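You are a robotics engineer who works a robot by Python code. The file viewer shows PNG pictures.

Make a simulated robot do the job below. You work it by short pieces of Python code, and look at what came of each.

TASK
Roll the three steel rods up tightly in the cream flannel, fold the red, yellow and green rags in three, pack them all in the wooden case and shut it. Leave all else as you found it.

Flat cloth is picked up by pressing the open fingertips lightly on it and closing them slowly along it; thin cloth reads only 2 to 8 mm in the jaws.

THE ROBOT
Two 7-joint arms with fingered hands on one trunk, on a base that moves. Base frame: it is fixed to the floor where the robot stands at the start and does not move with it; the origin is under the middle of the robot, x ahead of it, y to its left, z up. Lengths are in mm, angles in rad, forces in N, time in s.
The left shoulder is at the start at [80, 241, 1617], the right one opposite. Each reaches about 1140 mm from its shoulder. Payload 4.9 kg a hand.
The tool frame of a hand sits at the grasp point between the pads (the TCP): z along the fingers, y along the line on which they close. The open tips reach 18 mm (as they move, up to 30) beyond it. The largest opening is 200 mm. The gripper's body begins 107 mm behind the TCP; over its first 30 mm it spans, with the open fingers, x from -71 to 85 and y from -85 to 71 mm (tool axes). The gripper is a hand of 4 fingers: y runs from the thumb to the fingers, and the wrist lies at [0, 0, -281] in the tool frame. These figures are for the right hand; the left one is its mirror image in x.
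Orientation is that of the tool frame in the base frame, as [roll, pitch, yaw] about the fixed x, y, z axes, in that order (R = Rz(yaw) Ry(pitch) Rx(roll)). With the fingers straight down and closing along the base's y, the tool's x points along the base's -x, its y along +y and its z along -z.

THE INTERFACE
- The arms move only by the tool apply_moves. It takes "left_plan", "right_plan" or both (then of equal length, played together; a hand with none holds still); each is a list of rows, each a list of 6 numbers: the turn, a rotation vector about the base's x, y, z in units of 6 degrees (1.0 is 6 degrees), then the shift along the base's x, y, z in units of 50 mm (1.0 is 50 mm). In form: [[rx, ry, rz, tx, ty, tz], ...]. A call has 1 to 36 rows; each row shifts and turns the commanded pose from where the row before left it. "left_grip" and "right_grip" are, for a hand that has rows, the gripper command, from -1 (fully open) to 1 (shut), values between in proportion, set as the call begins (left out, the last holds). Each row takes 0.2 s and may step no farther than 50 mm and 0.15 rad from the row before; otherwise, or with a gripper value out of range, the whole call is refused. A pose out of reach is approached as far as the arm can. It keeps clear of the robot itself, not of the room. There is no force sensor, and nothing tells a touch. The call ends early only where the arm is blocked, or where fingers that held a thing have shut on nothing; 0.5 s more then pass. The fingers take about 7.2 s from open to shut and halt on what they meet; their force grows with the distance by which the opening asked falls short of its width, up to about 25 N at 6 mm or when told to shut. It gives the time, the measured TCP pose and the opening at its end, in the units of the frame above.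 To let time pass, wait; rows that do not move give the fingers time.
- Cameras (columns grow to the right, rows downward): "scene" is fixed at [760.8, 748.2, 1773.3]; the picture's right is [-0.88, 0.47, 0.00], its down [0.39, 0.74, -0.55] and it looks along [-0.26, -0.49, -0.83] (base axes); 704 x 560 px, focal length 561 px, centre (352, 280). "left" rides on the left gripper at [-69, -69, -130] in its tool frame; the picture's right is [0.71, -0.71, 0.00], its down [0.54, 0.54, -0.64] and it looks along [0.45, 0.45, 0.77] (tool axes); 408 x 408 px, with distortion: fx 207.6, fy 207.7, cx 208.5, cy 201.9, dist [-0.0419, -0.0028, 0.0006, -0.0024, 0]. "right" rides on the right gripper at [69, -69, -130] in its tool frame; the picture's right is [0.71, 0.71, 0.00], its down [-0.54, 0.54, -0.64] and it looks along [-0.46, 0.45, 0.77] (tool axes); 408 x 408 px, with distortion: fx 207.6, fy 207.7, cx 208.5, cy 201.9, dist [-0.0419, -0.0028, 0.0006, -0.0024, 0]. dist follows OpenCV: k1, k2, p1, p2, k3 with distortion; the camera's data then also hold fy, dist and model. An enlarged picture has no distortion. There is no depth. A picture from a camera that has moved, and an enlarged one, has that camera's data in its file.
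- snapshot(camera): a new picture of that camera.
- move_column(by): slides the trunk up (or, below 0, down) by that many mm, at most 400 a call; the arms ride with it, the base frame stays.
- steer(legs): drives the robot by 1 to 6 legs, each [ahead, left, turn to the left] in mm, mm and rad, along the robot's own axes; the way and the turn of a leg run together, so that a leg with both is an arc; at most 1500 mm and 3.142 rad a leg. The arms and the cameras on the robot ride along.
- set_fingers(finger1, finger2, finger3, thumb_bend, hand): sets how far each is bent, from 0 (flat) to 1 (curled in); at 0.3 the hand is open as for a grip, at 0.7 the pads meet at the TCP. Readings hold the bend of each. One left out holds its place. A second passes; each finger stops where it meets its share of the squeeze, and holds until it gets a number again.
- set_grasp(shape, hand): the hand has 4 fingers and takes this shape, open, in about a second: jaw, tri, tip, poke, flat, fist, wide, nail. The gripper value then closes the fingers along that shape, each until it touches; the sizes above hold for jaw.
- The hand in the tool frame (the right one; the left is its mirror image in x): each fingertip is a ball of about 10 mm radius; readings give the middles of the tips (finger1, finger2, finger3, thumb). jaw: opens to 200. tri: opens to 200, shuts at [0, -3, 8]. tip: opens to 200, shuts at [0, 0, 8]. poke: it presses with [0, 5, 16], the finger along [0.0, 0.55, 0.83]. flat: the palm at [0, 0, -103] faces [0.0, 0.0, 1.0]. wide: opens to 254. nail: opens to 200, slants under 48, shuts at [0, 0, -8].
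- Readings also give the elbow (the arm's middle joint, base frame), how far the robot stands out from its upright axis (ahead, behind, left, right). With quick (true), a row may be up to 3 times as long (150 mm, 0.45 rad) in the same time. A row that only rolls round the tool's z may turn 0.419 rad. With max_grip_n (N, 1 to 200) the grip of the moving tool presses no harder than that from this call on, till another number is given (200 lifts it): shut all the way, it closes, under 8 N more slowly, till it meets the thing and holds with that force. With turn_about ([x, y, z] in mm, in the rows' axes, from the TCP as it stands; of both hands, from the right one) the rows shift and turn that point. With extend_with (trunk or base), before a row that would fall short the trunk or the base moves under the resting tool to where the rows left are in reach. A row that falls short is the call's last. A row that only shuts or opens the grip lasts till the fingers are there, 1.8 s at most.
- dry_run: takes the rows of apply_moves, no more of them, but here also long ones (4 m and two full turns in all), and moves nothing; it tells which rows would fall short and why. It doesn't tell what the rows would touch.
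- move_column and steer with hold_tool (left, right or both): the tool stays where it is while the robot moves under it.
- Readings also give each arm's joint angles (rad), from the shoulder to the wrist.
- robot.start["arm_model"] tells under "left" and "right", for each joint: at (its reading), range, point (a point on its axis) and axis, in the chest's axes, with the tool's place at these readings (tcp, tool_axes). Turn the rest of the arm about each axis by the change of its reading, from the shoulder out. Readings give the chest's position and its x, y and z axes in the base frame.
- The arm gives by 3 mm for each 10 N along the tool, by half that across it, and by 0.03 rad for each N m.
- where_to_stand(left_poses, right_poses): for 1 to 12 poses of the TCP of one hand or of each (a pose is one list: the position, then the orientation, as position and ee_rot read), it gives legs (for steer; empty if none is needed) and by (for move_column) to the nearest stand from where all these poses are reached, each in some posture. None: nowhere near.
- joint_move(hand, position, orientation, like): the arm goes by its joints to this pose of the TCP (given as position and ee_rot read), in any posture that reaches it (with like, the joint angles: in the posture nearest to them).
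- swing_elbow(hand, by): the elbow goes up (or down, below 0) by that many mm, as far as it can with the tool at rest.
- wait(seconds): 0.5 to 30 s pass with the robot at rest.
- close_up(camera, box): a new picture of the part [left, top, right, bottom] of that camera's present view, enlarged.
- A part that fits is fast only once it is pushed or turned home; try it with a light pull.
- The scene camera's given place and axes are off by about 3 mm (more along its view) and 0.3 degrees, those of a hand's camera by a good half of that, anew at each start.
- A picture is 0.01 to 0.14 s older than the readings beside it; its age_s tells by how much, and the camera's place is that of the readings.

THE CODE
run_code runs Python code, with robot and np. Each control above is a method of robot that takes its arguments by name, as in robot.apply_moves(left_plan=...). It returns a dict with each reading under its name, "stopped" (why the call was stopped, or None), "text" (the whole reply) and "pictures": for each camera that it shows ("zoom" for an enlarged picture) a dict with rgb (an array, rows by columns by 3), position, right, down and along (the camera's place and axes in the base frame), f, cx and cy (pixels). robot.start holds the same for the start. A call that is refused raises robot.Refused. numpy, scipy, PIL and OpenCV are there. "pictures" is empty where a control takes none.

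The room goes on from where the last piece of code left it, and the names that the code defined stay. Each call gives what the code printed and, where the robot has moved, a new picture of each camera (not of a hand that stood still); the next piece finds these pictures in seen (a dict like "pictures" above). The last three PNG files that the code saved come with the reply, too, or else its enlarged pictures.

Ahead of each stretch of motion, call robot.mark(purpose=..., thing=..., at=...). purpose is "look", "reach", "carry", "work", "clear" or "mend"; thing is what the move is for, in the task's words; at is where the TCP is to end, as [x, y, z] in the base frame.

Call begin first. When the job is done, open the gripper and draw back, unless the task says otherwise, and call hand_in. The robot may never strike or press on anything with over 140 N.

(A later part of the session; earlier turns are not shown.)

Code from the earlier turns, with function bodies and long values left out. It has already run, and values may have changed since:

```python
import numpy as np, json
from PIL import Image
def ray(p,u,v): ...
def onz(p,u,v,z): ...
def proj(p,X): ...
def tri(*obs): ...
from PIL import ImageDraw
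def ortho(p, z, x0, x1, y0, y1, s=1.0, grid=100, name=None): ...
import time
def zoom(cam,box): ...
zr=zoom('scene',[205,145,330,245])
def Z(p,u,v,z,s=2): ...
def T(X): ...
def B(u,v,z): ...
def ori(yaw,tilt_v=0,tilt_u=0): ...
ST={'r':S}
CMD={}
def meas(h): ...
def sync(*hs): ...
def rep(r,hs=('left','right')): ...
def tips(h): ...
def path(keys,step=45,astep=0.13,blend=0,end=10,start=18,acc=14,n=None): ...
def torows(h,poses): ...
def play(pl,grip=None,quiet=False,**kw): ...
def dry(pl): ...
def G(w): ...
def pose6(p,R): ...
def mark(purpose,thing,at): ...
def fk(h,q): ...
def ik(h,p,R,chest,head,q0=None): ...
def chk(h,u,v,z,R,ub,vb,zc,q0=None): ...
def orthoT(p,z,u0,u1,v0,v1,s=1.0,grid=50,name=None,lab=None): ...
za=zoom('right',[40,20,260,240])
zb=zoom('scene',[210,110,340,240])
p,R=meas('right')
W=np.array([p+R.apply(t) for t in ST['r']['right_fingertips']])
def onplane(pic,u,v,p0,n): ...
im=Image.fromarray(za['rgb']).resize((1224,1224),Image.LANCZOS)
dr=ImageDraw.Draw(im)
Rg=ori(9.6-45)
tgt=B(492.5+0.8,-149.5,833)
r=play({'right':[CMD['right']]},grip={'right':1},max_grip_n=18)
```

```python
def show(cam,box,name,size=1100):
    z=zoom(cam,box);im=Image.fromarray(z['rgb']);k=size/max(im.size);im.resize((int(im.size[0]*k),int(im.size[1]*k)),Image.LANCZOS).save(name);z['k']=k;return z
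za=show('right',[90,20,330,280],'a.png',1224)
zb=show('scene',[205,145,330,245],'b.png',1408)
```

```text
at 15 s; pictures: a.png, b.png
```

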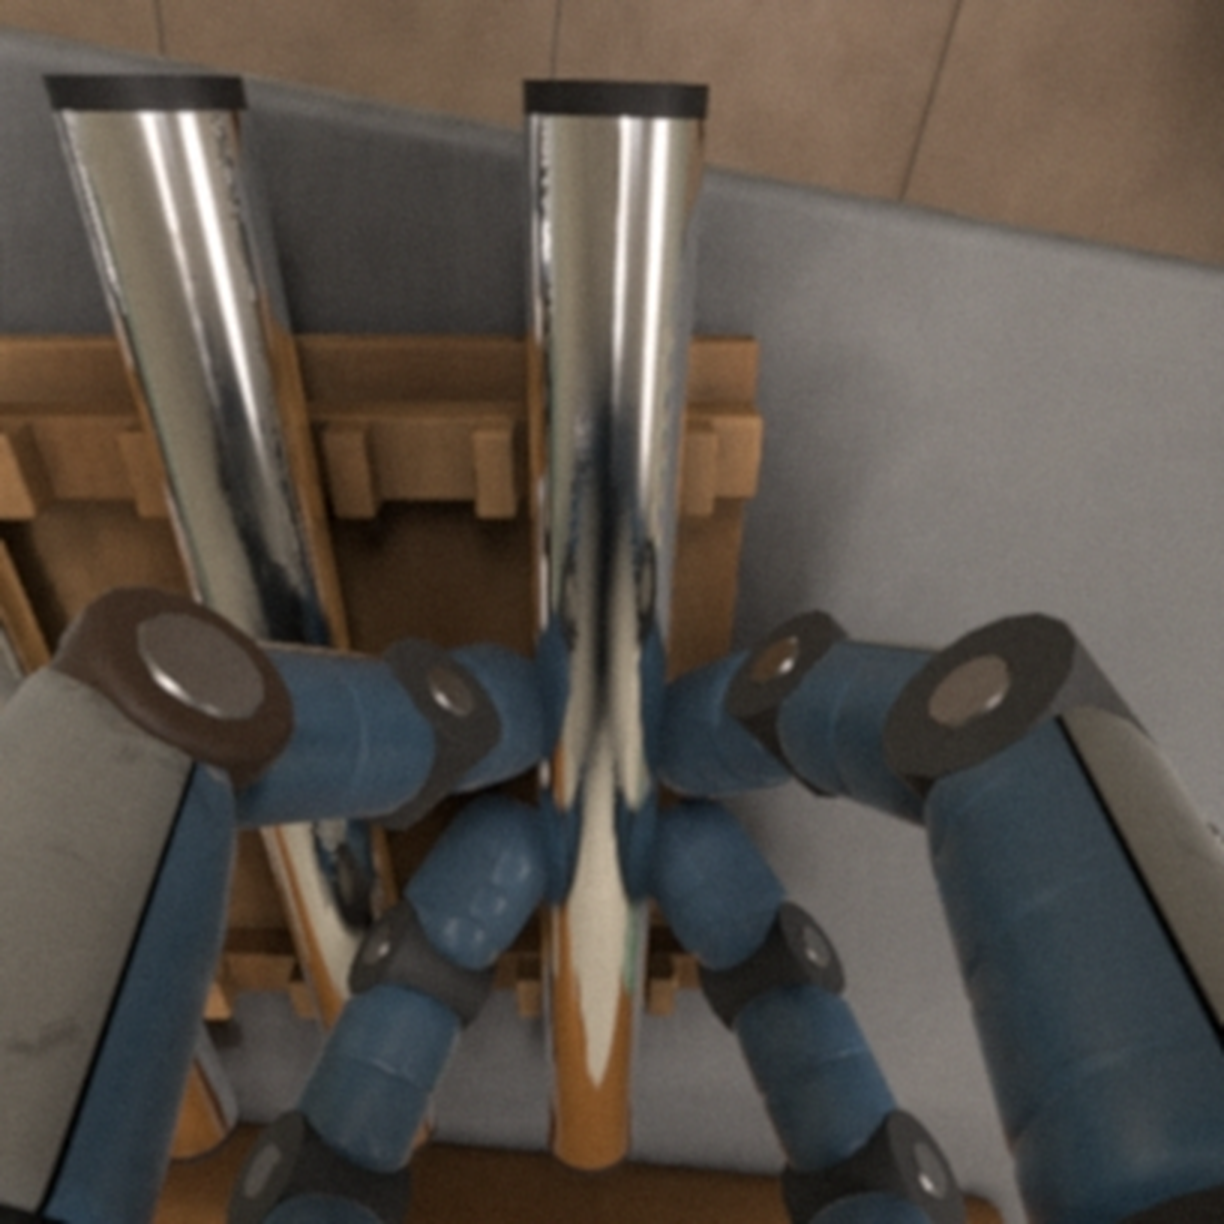

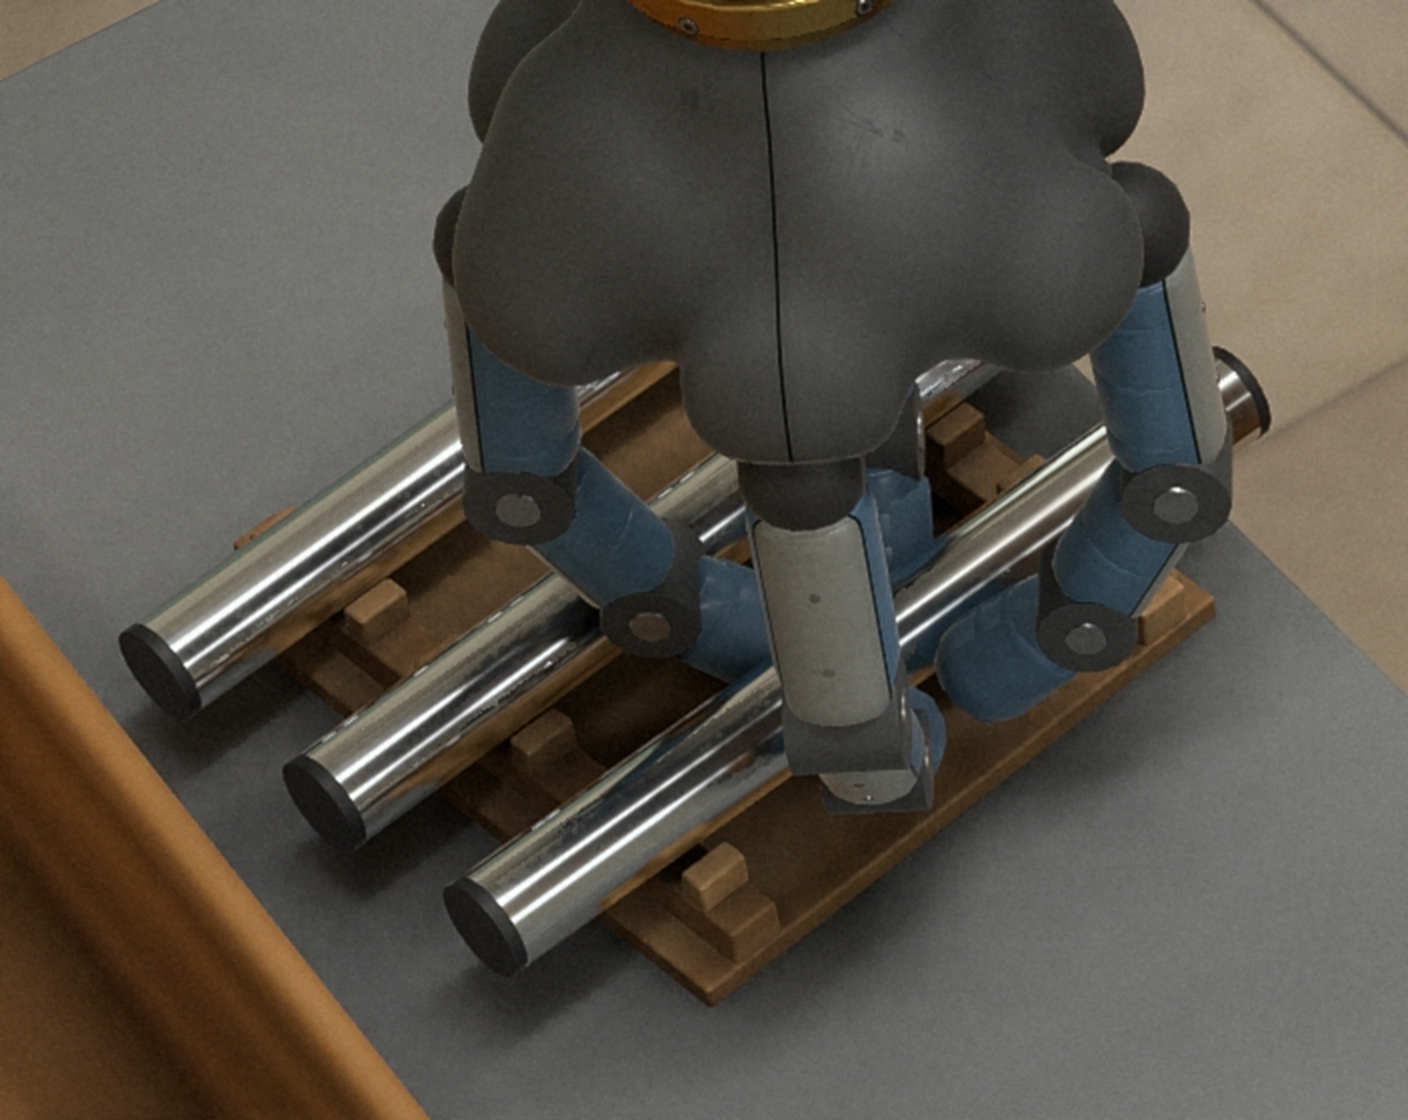

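```python
Rp=ori(45-1.0)
tgt=B(514.5,581,845)
pl=path({'right':[(B(493.3,-149.5,880),Rg),(B(485,-60,915),ori(-28)),(B(505,480,905),ori(40)),(B(514.5,581,880),Rp),(tgt,Rp)]},blend=18,step=48,start=8,end=6,acc=9)
print(len(pl['right']));dry(pl)
mark('carry','steel rod',B(514.5,581,818))
r=play(pl);print(r['right_fingertips'],tips('right'))
```

```text
22
every row is in reach
right fingertips at the last pose, as now bent (base frame): [[389.0, 646.0, 839.0], [386.0, 670.0, 839.0], [421.0, 675.0, 840.0], [424.0, 647.0, 838.0]]
right t=20.6 T [513.2 581.5 845.5] err [-1.3  0.5  0.5] rot err 0.2 w 32.2 jaw bend [0.66, 0.66, 0.67, 0.64] q [0.435, 0.695, -1.702, 1.71, 0.686, -1.59, -1.014]
[[21.6, 3.9, 5.8], [2.8, 22.1, 5.7], [-21.4, -3.1, 5.8], [0.2, -23.0, 6.7]] [[494.9 569.3 839.7]
 [495.8 595.5 839.9]
 [530.7 594.1 839.7]
 [529.  564.8 838.7]]
at 21 s; pictures: scene, right
```

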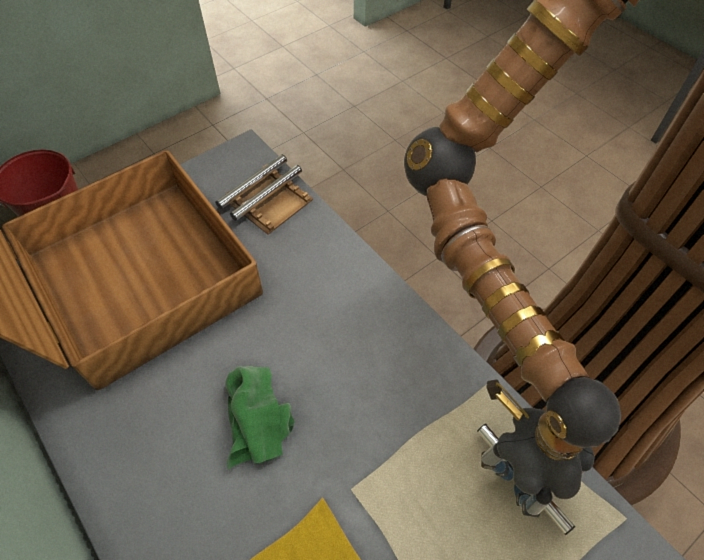

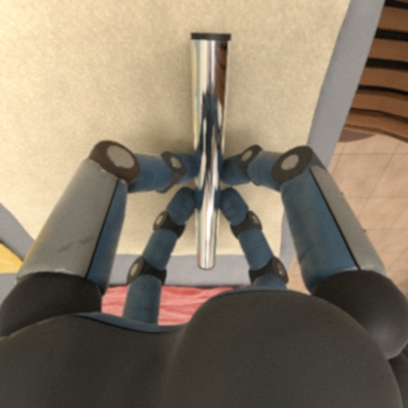

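```python
P3=dict(seen)
za=show('right',[0,0,408,408],'a.png',1224)
zb=show('scene',[440,370,640,550],'b.png',1408)
orthoT(za,799,380,860,420,900,2.5,grid=20,name='c.png')
```

```text
at 21 s; pictures: a.png, b.png, c.png
```

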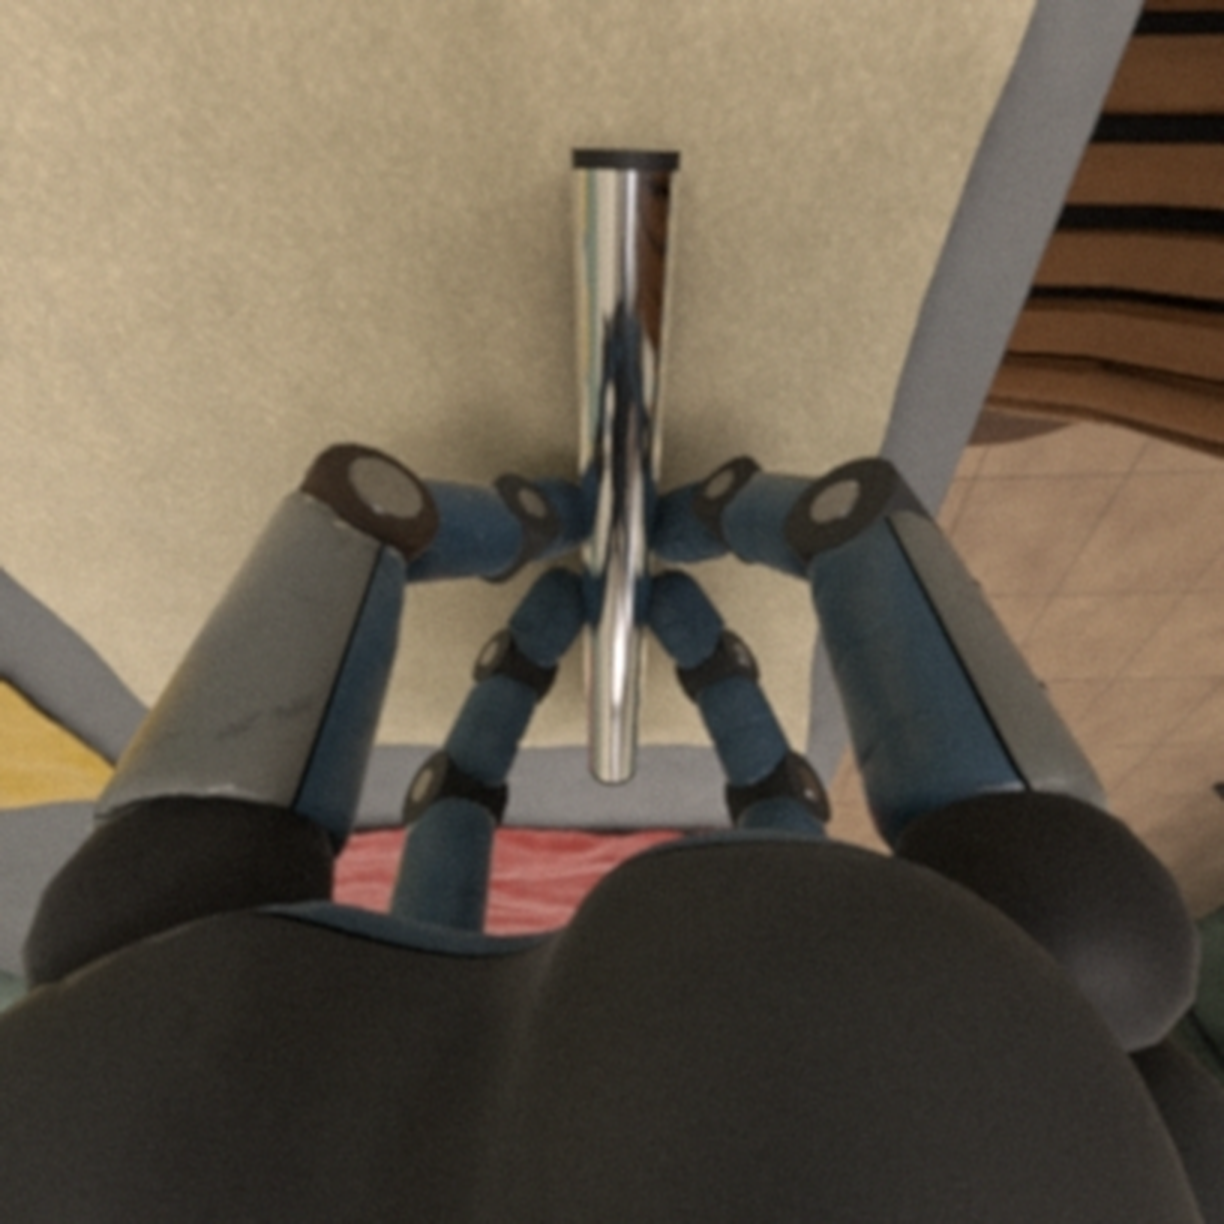

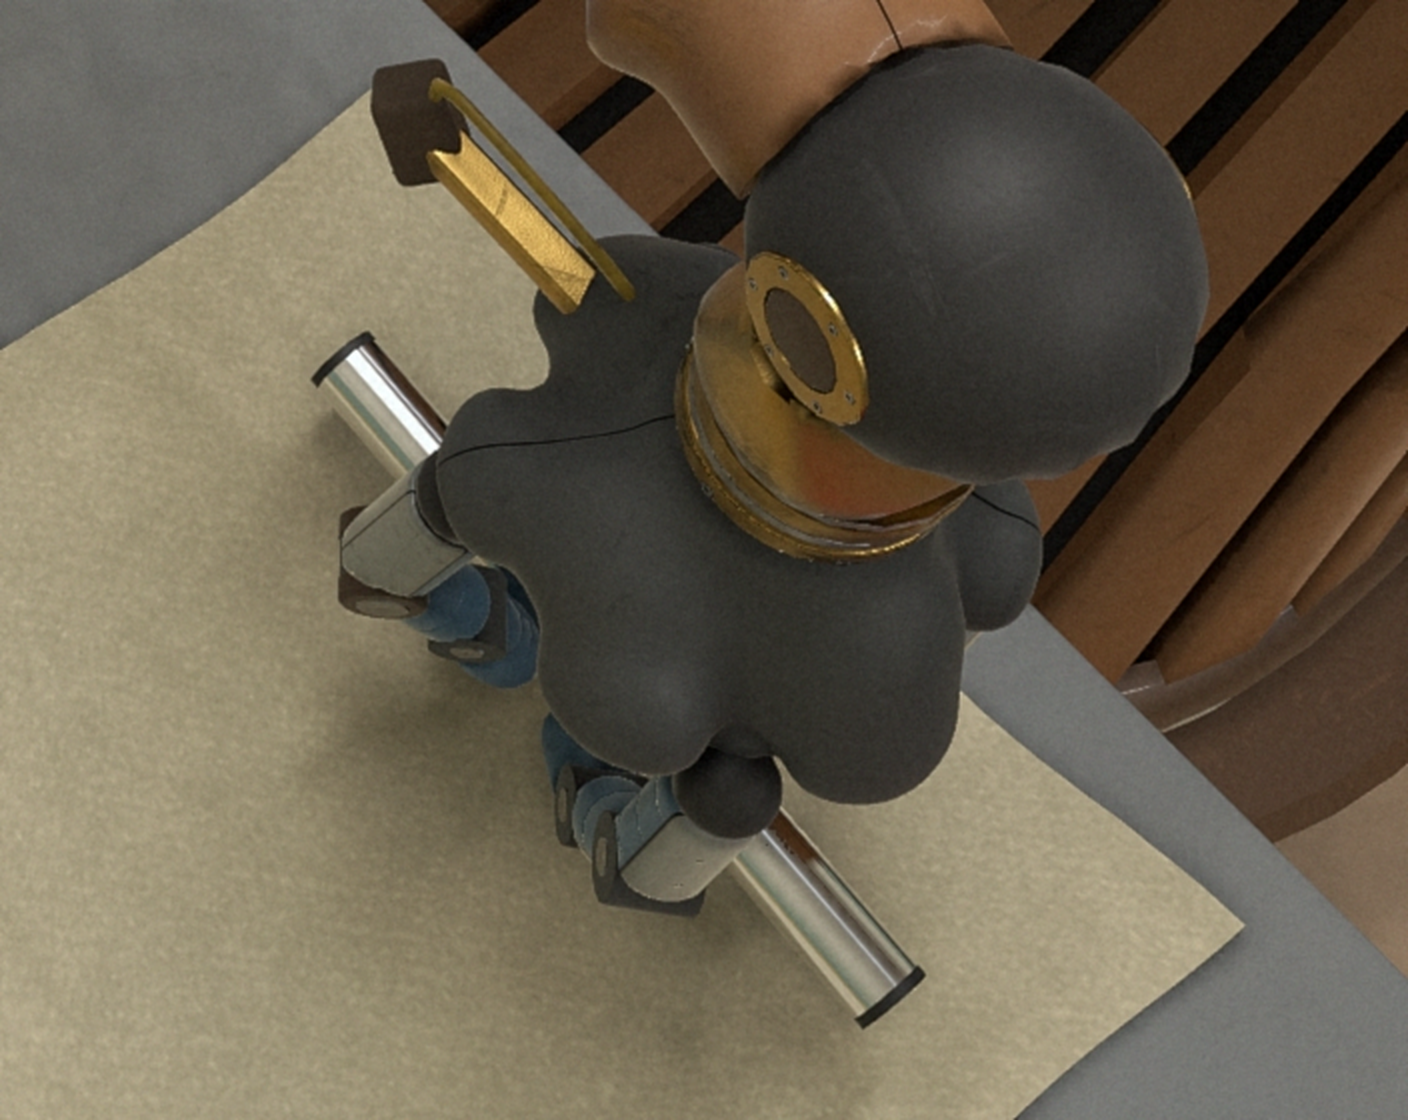

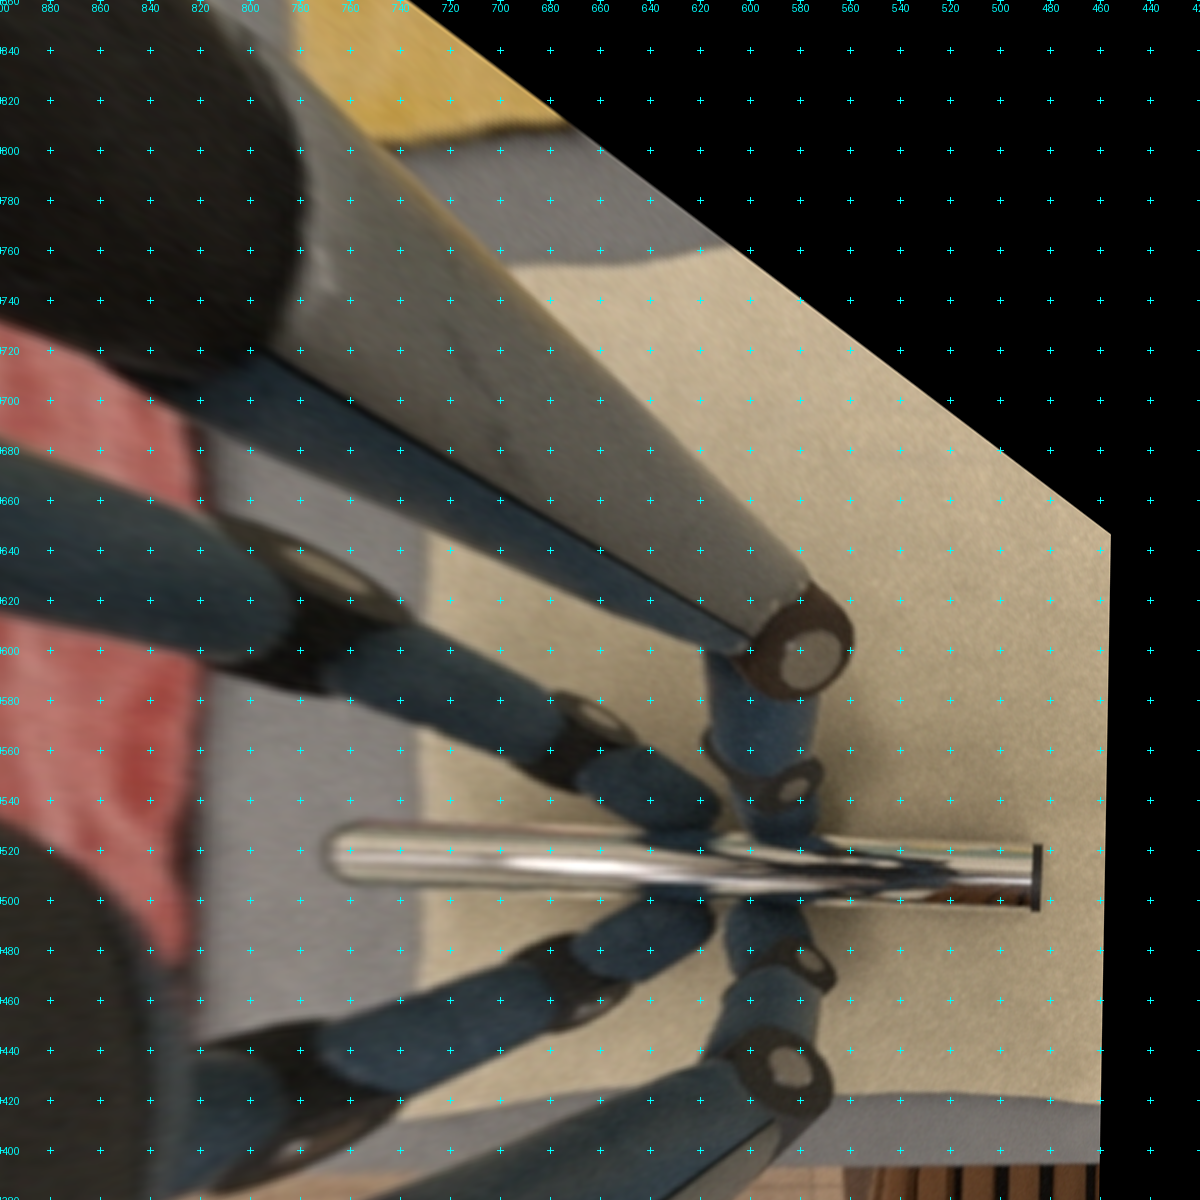

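```python
def px(z,u,v): return (z,u/z['k'],v/z['k'])
X1,e=tri(px(za,626,150),px(zb,341,358));X2,e2=tri(px(za,612,772),px(zb,893,997))
print(T(X1),e,T(X2),e2,np.linalg.norm(X1-X2))
print('dia',108/3/za['f']*((X1-za['position'])@za['along']))
p,R=meas('right');print(T(p))
for z in (839,841,843,845): print(z,T(onz(*px(za,626,150),z)),T(onz(*px(za,612,772),z)),T(onz(*px(zb,341,358),z)),T(onz(*px(zb,893,997),z)))
```

```text
[508.3 485.8 837.1] [2.7631430800738874, 2.763143080073881] [517.2 687.4 843.8] [0.2966830240684178, 0.2966830240684232] 201.89980651491112
dia 21.530778812561334
[513.2 581.5 845.5]
839 [509.2 483.2 839. ] [517.2 695.1 839. ] [508.2 488.7 839. ] [515.6 687.8 839. ]
841 [509.2 483.2 841. ] [517.1 692.  841. ] [509. 489. 841.] [516.4 687.6 841. ]
843 [509.2 483.2 843. ] [517.  688.9 843. ] [509.8 489.2 843. ] [517.2 687.4 843. ]
845 [509.3 483.2 845. ] [516.9 685.8 845. ] [510.6 489.5 845. ] [518.  687.2 845. ]
at 21 s; pictures: none, as the robot has not moved
```

```python
Rp=ori(46.0)
tgt=B(518.3,578,816.5)
mark('carry','steel rod',tgt)
r=play(path({'right':[(B(518.3,578,826),Rp),(tgt,Rp)]},step=10,start=6,end=3,acc=3));print(r['right_fingertips'])
mark('clear','steel rod',B(518.3,578,860))
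r=play({'right':[CMD['right']]},grip={'right':G(50)});print(r['right_fingertips'])
za=show('right',[90,20,330,280],'a.png',1000)
```

```text
right t=22.1 T [517.2 578.3 818.1] err [-1.1  0.3  1.6] rot err 0.3 w 31.8 jaw bend [0.66, 0.67, 0.67, 0.64] q [0.435, 0.688, -1.723, 1.649, 0.675, -1.529, -1.072]
[[21.3, 4.8, 5.7], [4.2, 20.4, 6.2], [-19.1, -4.8, 4.7], [0.5, -22.6, 5.8]]
right t=23.4 T [517.  579.  819.3] err [-1.3  1.   2.8] rot err 0.3 w 52.4 jaw bend [0.61, 0.6, 0.6, 0.59] q [0.433, 0.688, -1.721, 1.651, 0.677, -1.531, -1.072]
[[34.1, 0.0, 8.4], [0.0, 33.6, 7.3], [-33.6, 1.3, 8.1], [-0.2, -35.6, 8.0]]
at 24 s; pictures: scene, right, a.png
```

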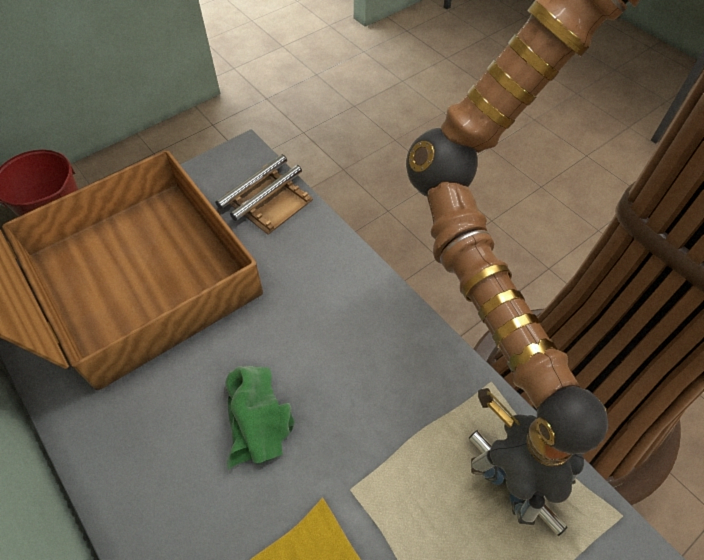

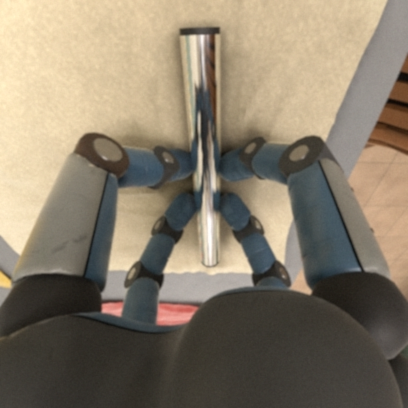

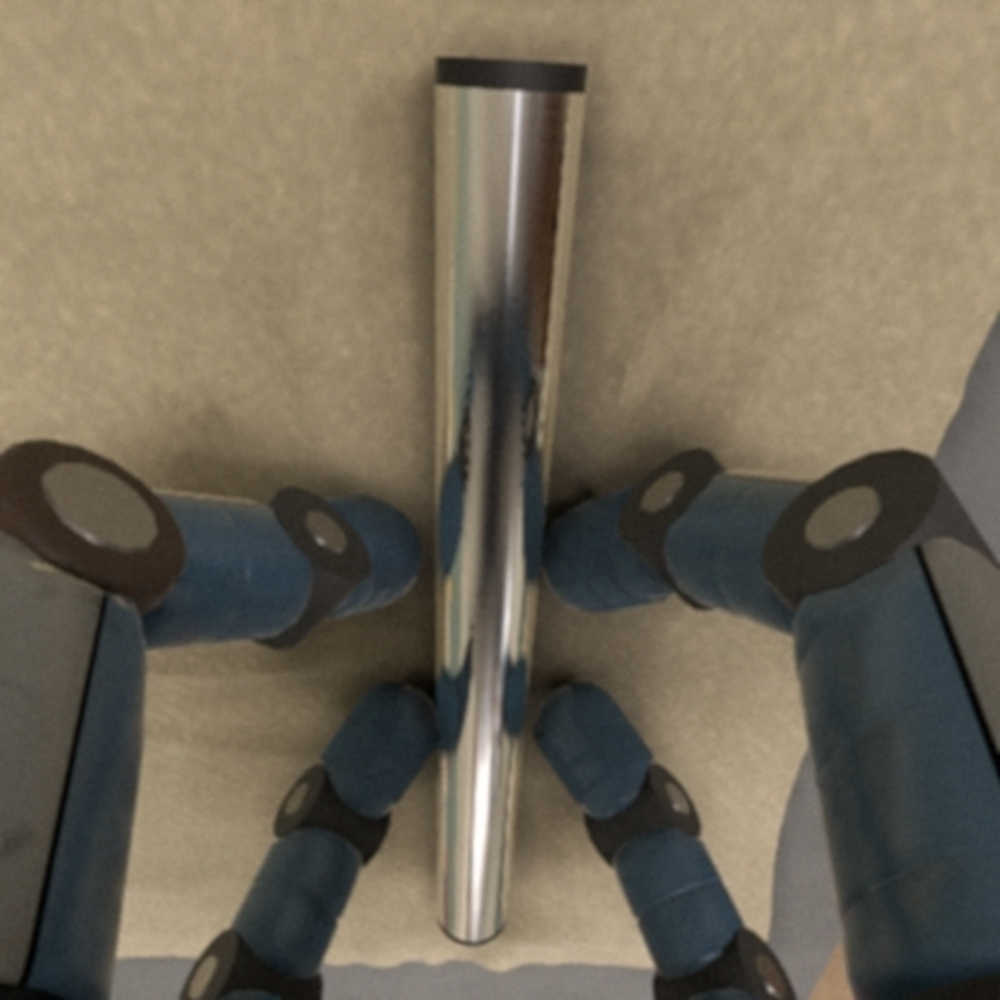

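```python
za=show('right',[0,0,408,408],'a.png',1224)
zb=show('scene',[340,340,660,560],'b.png',1408)
orthoT(zb,800,380,780,400,780,3,grid=20,name='c.png')
```

```text
at 24 s; pictures: a.png, b.png, c.png
```

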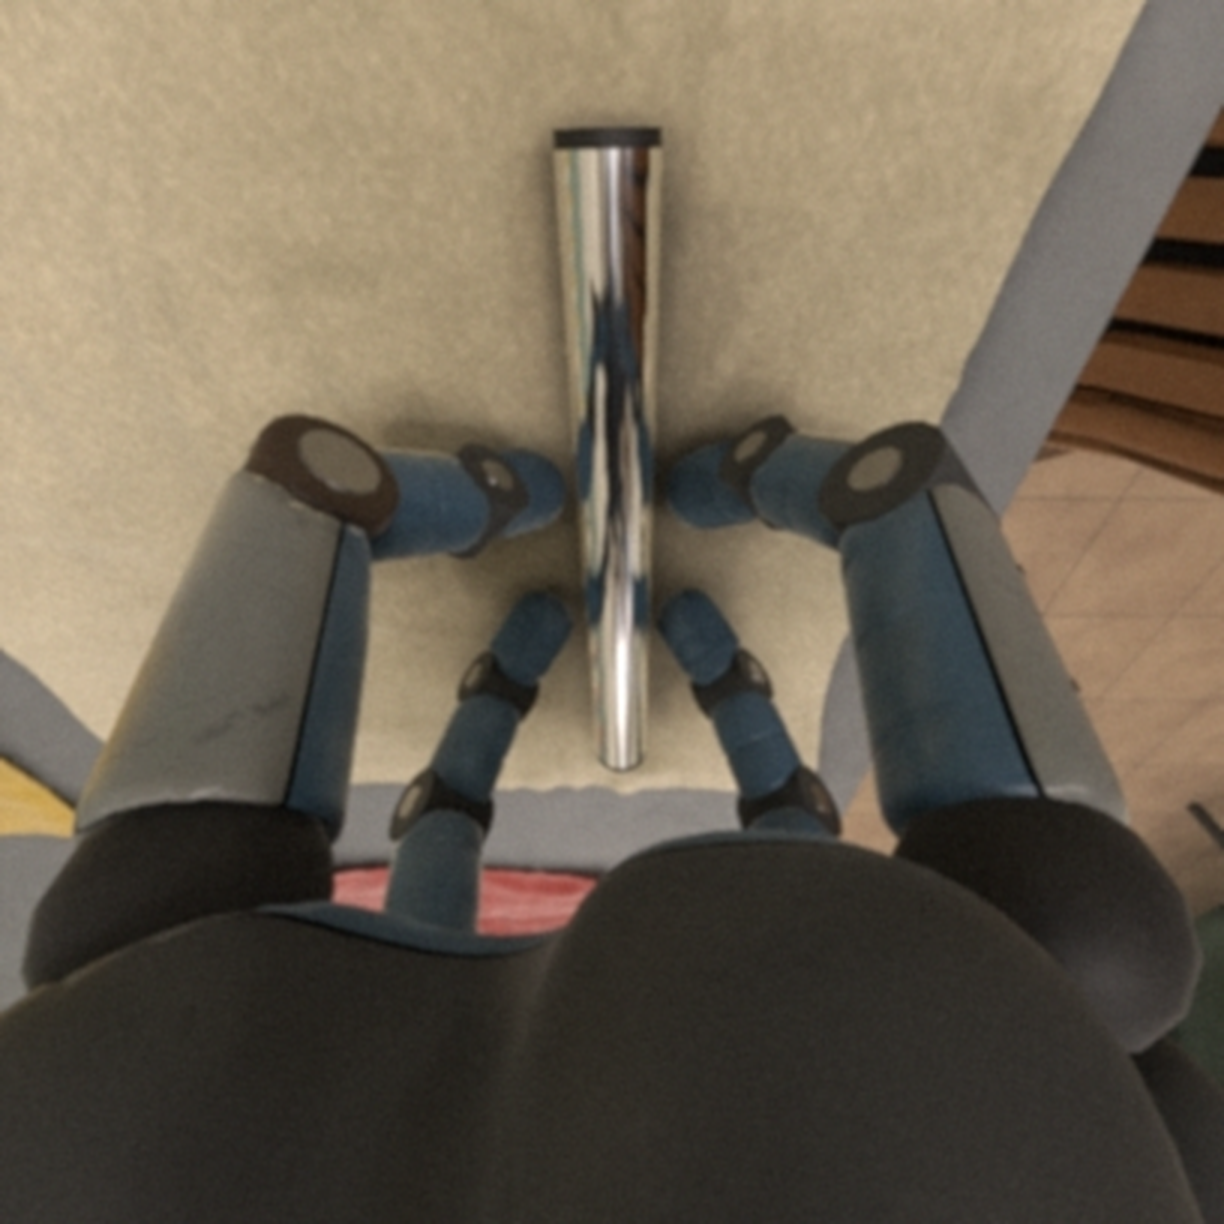

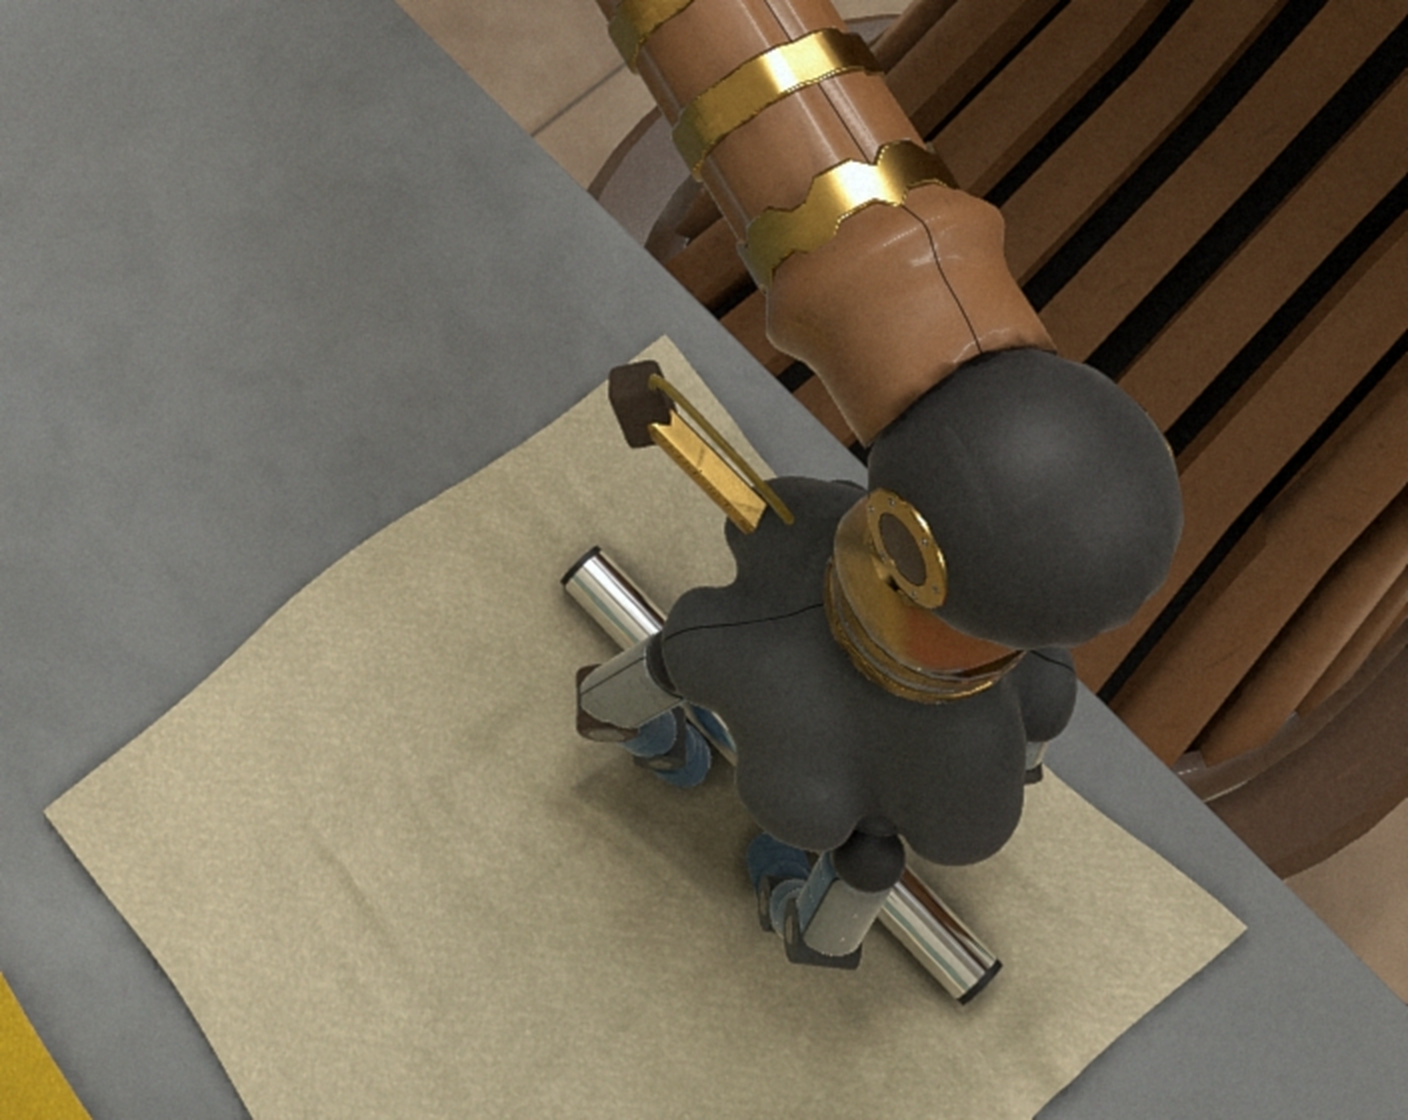

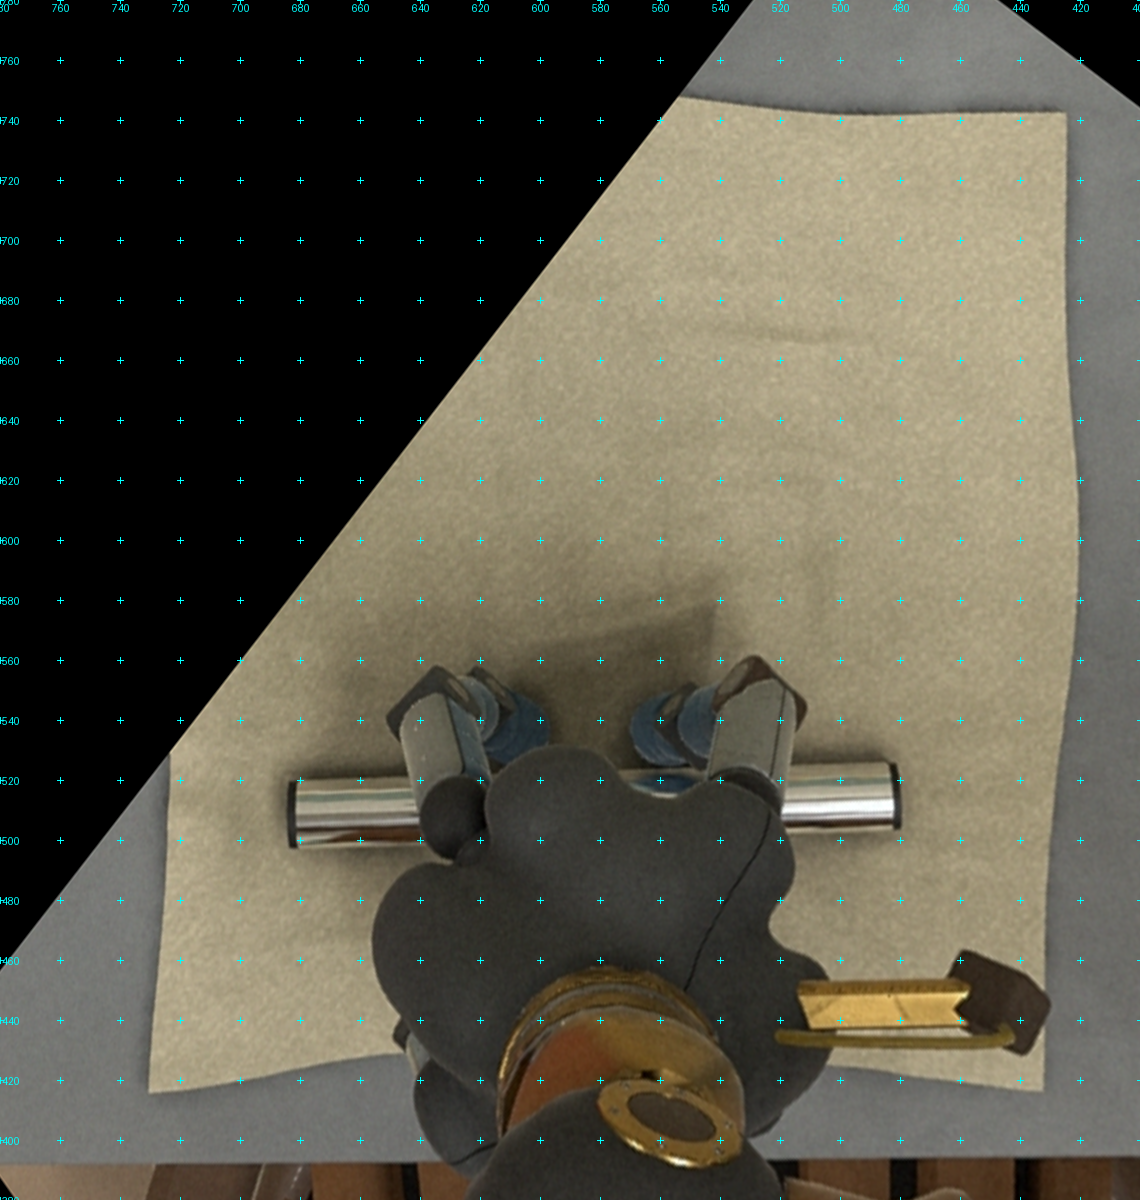

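```python
r=play(path({'right':[(B(518.3,578,826),Rp)]},step=5,start=4,end=4,acc=2))
ims=[]
for i in range(6):
    z=zoom('right',[110,10,310,290]);ims.append(z['rgb'][:,100:308]);time.sleep(0.3)
Image.fromarray(np.hstack(ims)).resize((1664,544)).save('a.png')
```

```text
right t=25.1 T [516.9 577.4 826.6] err [-1.4 -0.6  0.6] rot err 0.3 w 51.4 jaw bend [0.6, 0.6, 0.6, 0.6] q [0.44, 0.693, -1.719, 1.669, 0.682, -1.546, -1.068]
at 25 s; pictures: scene, right, a.png
```

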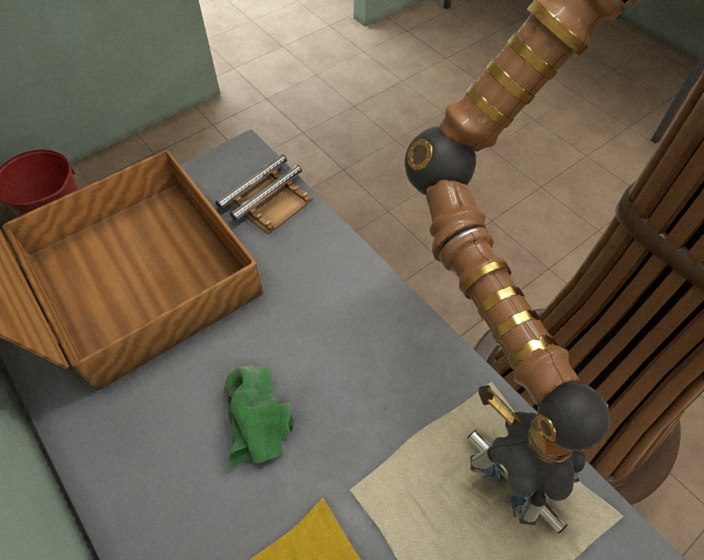

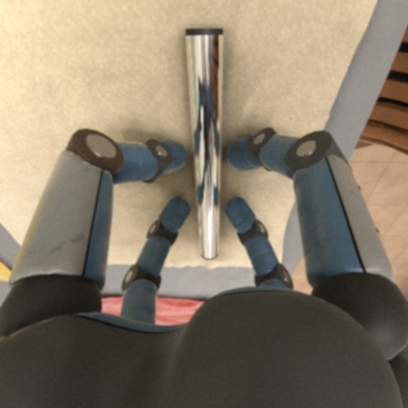

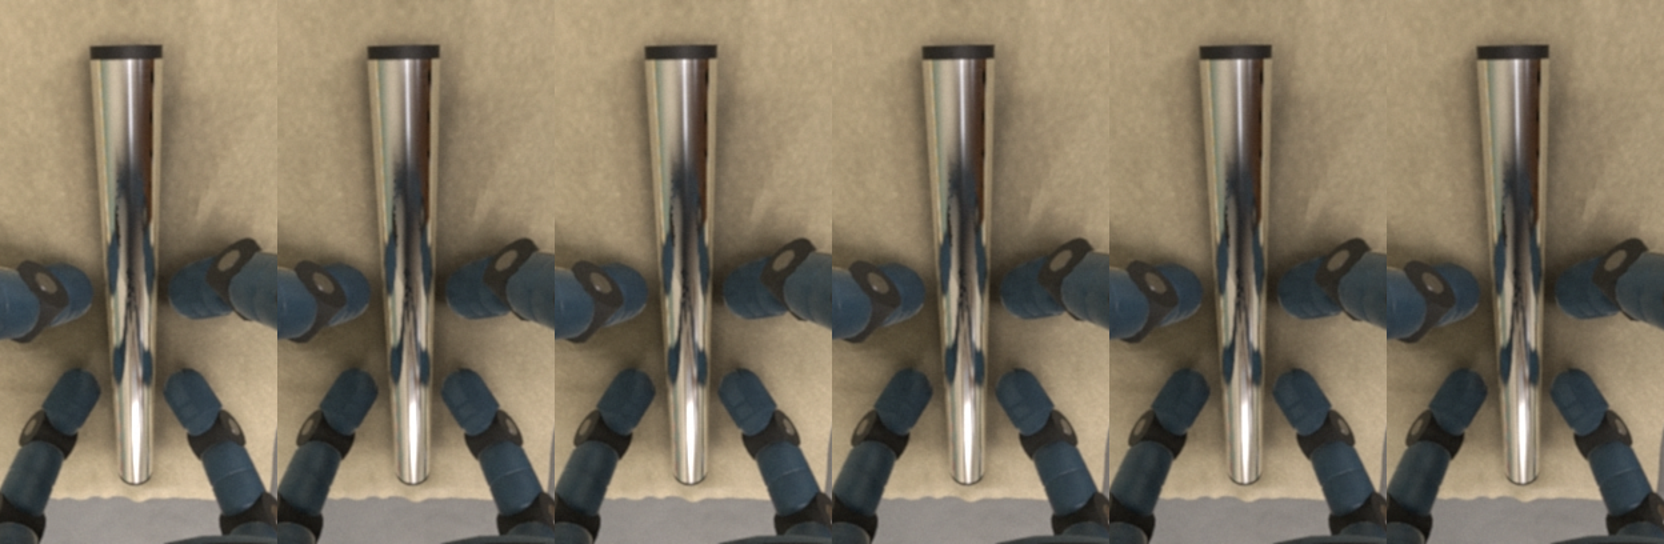

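```python
Re=ori(9.6-90)
tgt=B(501.0+1.4,-199.7,885)
pl=path({'right':[(B(518.3,578,880),Rp),(B(505,480,915),ori(35)),(B(495,-120,925),ori(-72)),(B(502.4,-199.7,905),Re),(tgt,Re)]},blend=18,step=45,start=10,end=6,acc=9)
print(len(pl['right']));dry(pl)
mark('reach','steel rod',B(502.4,-199.7,837))
r=play({'right':pl['right'][:2]},quiet=True)
r=play({'right':pl['right'][2:]},grip={'right':-1})
r=robot.set_fingers(finger1=0.15,finger3=0.15,finger2=0.25,thumb_bend=0.25,hand='right');rep(r,['right']);print(r['right_fingertips'],tips('right'))
```

```text
25
every row is in reach
right fingertips at the last pose, as now bent (base frame): [[515.0, -77.0, 878.0], [562.0, -98.0, 878.0], [540.0, -143.0, 878.0], [495.0, -122.0, 878.0]]
right t=31.7 T [ 501.  -198.9  885.7] err [-1.4  0.8  0.7] rot err 0.2 w 199.3 jaw bend [0.3, 0.3, 0.3, 0.3] q [1.71, 0.923, -1.609, 1.491, 0.927, -1.489, -0.351]
right t=32.7 T [ 501.  -199.1  885.6] err [-1.4  0.6  0.6] rot err 0.2 w 159.2 fingers bend [0.18, 0.25, 0.17, 0.04] q [1.71, 0.923, -1.609, 1.491, 0.929, -1.489, -0.353]
[[127.7, -0.5, -2.4], [0.1, 117.1, 5.1], [-129.1, 0.4, -2.6], [-0.8, -116.8, 3.6]] [[ 479.   -73.3  888.3]
 [ 616.4 -179.3  880.7]
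 [ 523.1 -326.3  887.9]
 [ 386.  -219.5  881.8]]
at 33 s; pictures: scene, right
```

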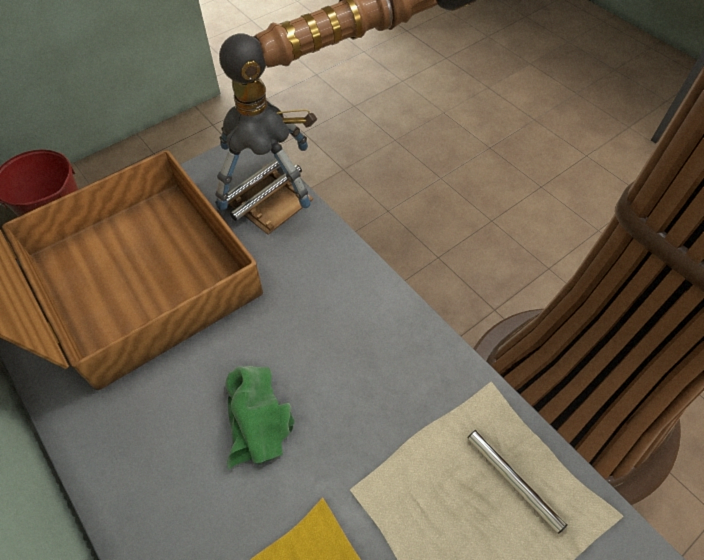

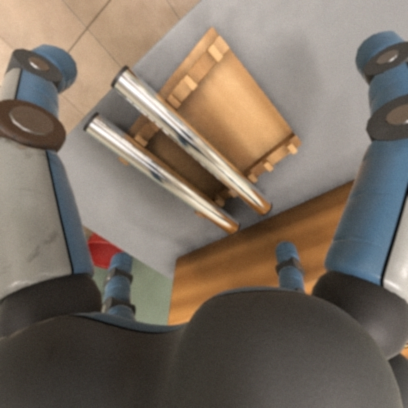

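```python
print(T(CMD['right'][0]),T(meas('right')[0]),ST['r']['t'])
za=show('right',[70,10,320,260],'a.png',1224)
orthoT(za,826.5,370,640,-290,-110,4,grid=20,name='c.png')
zb=show('scene',[340,340,660,560],'x.png',1408)
orthoT(zb,811,380,780,400,780,3,grid=20,name='b.png')
```

```text
[ 502.4 -199.7  885. ] [ 501.  -199.1  885.6] 32.7
at 33 s; pictures: c.png, x.png, b.png
```

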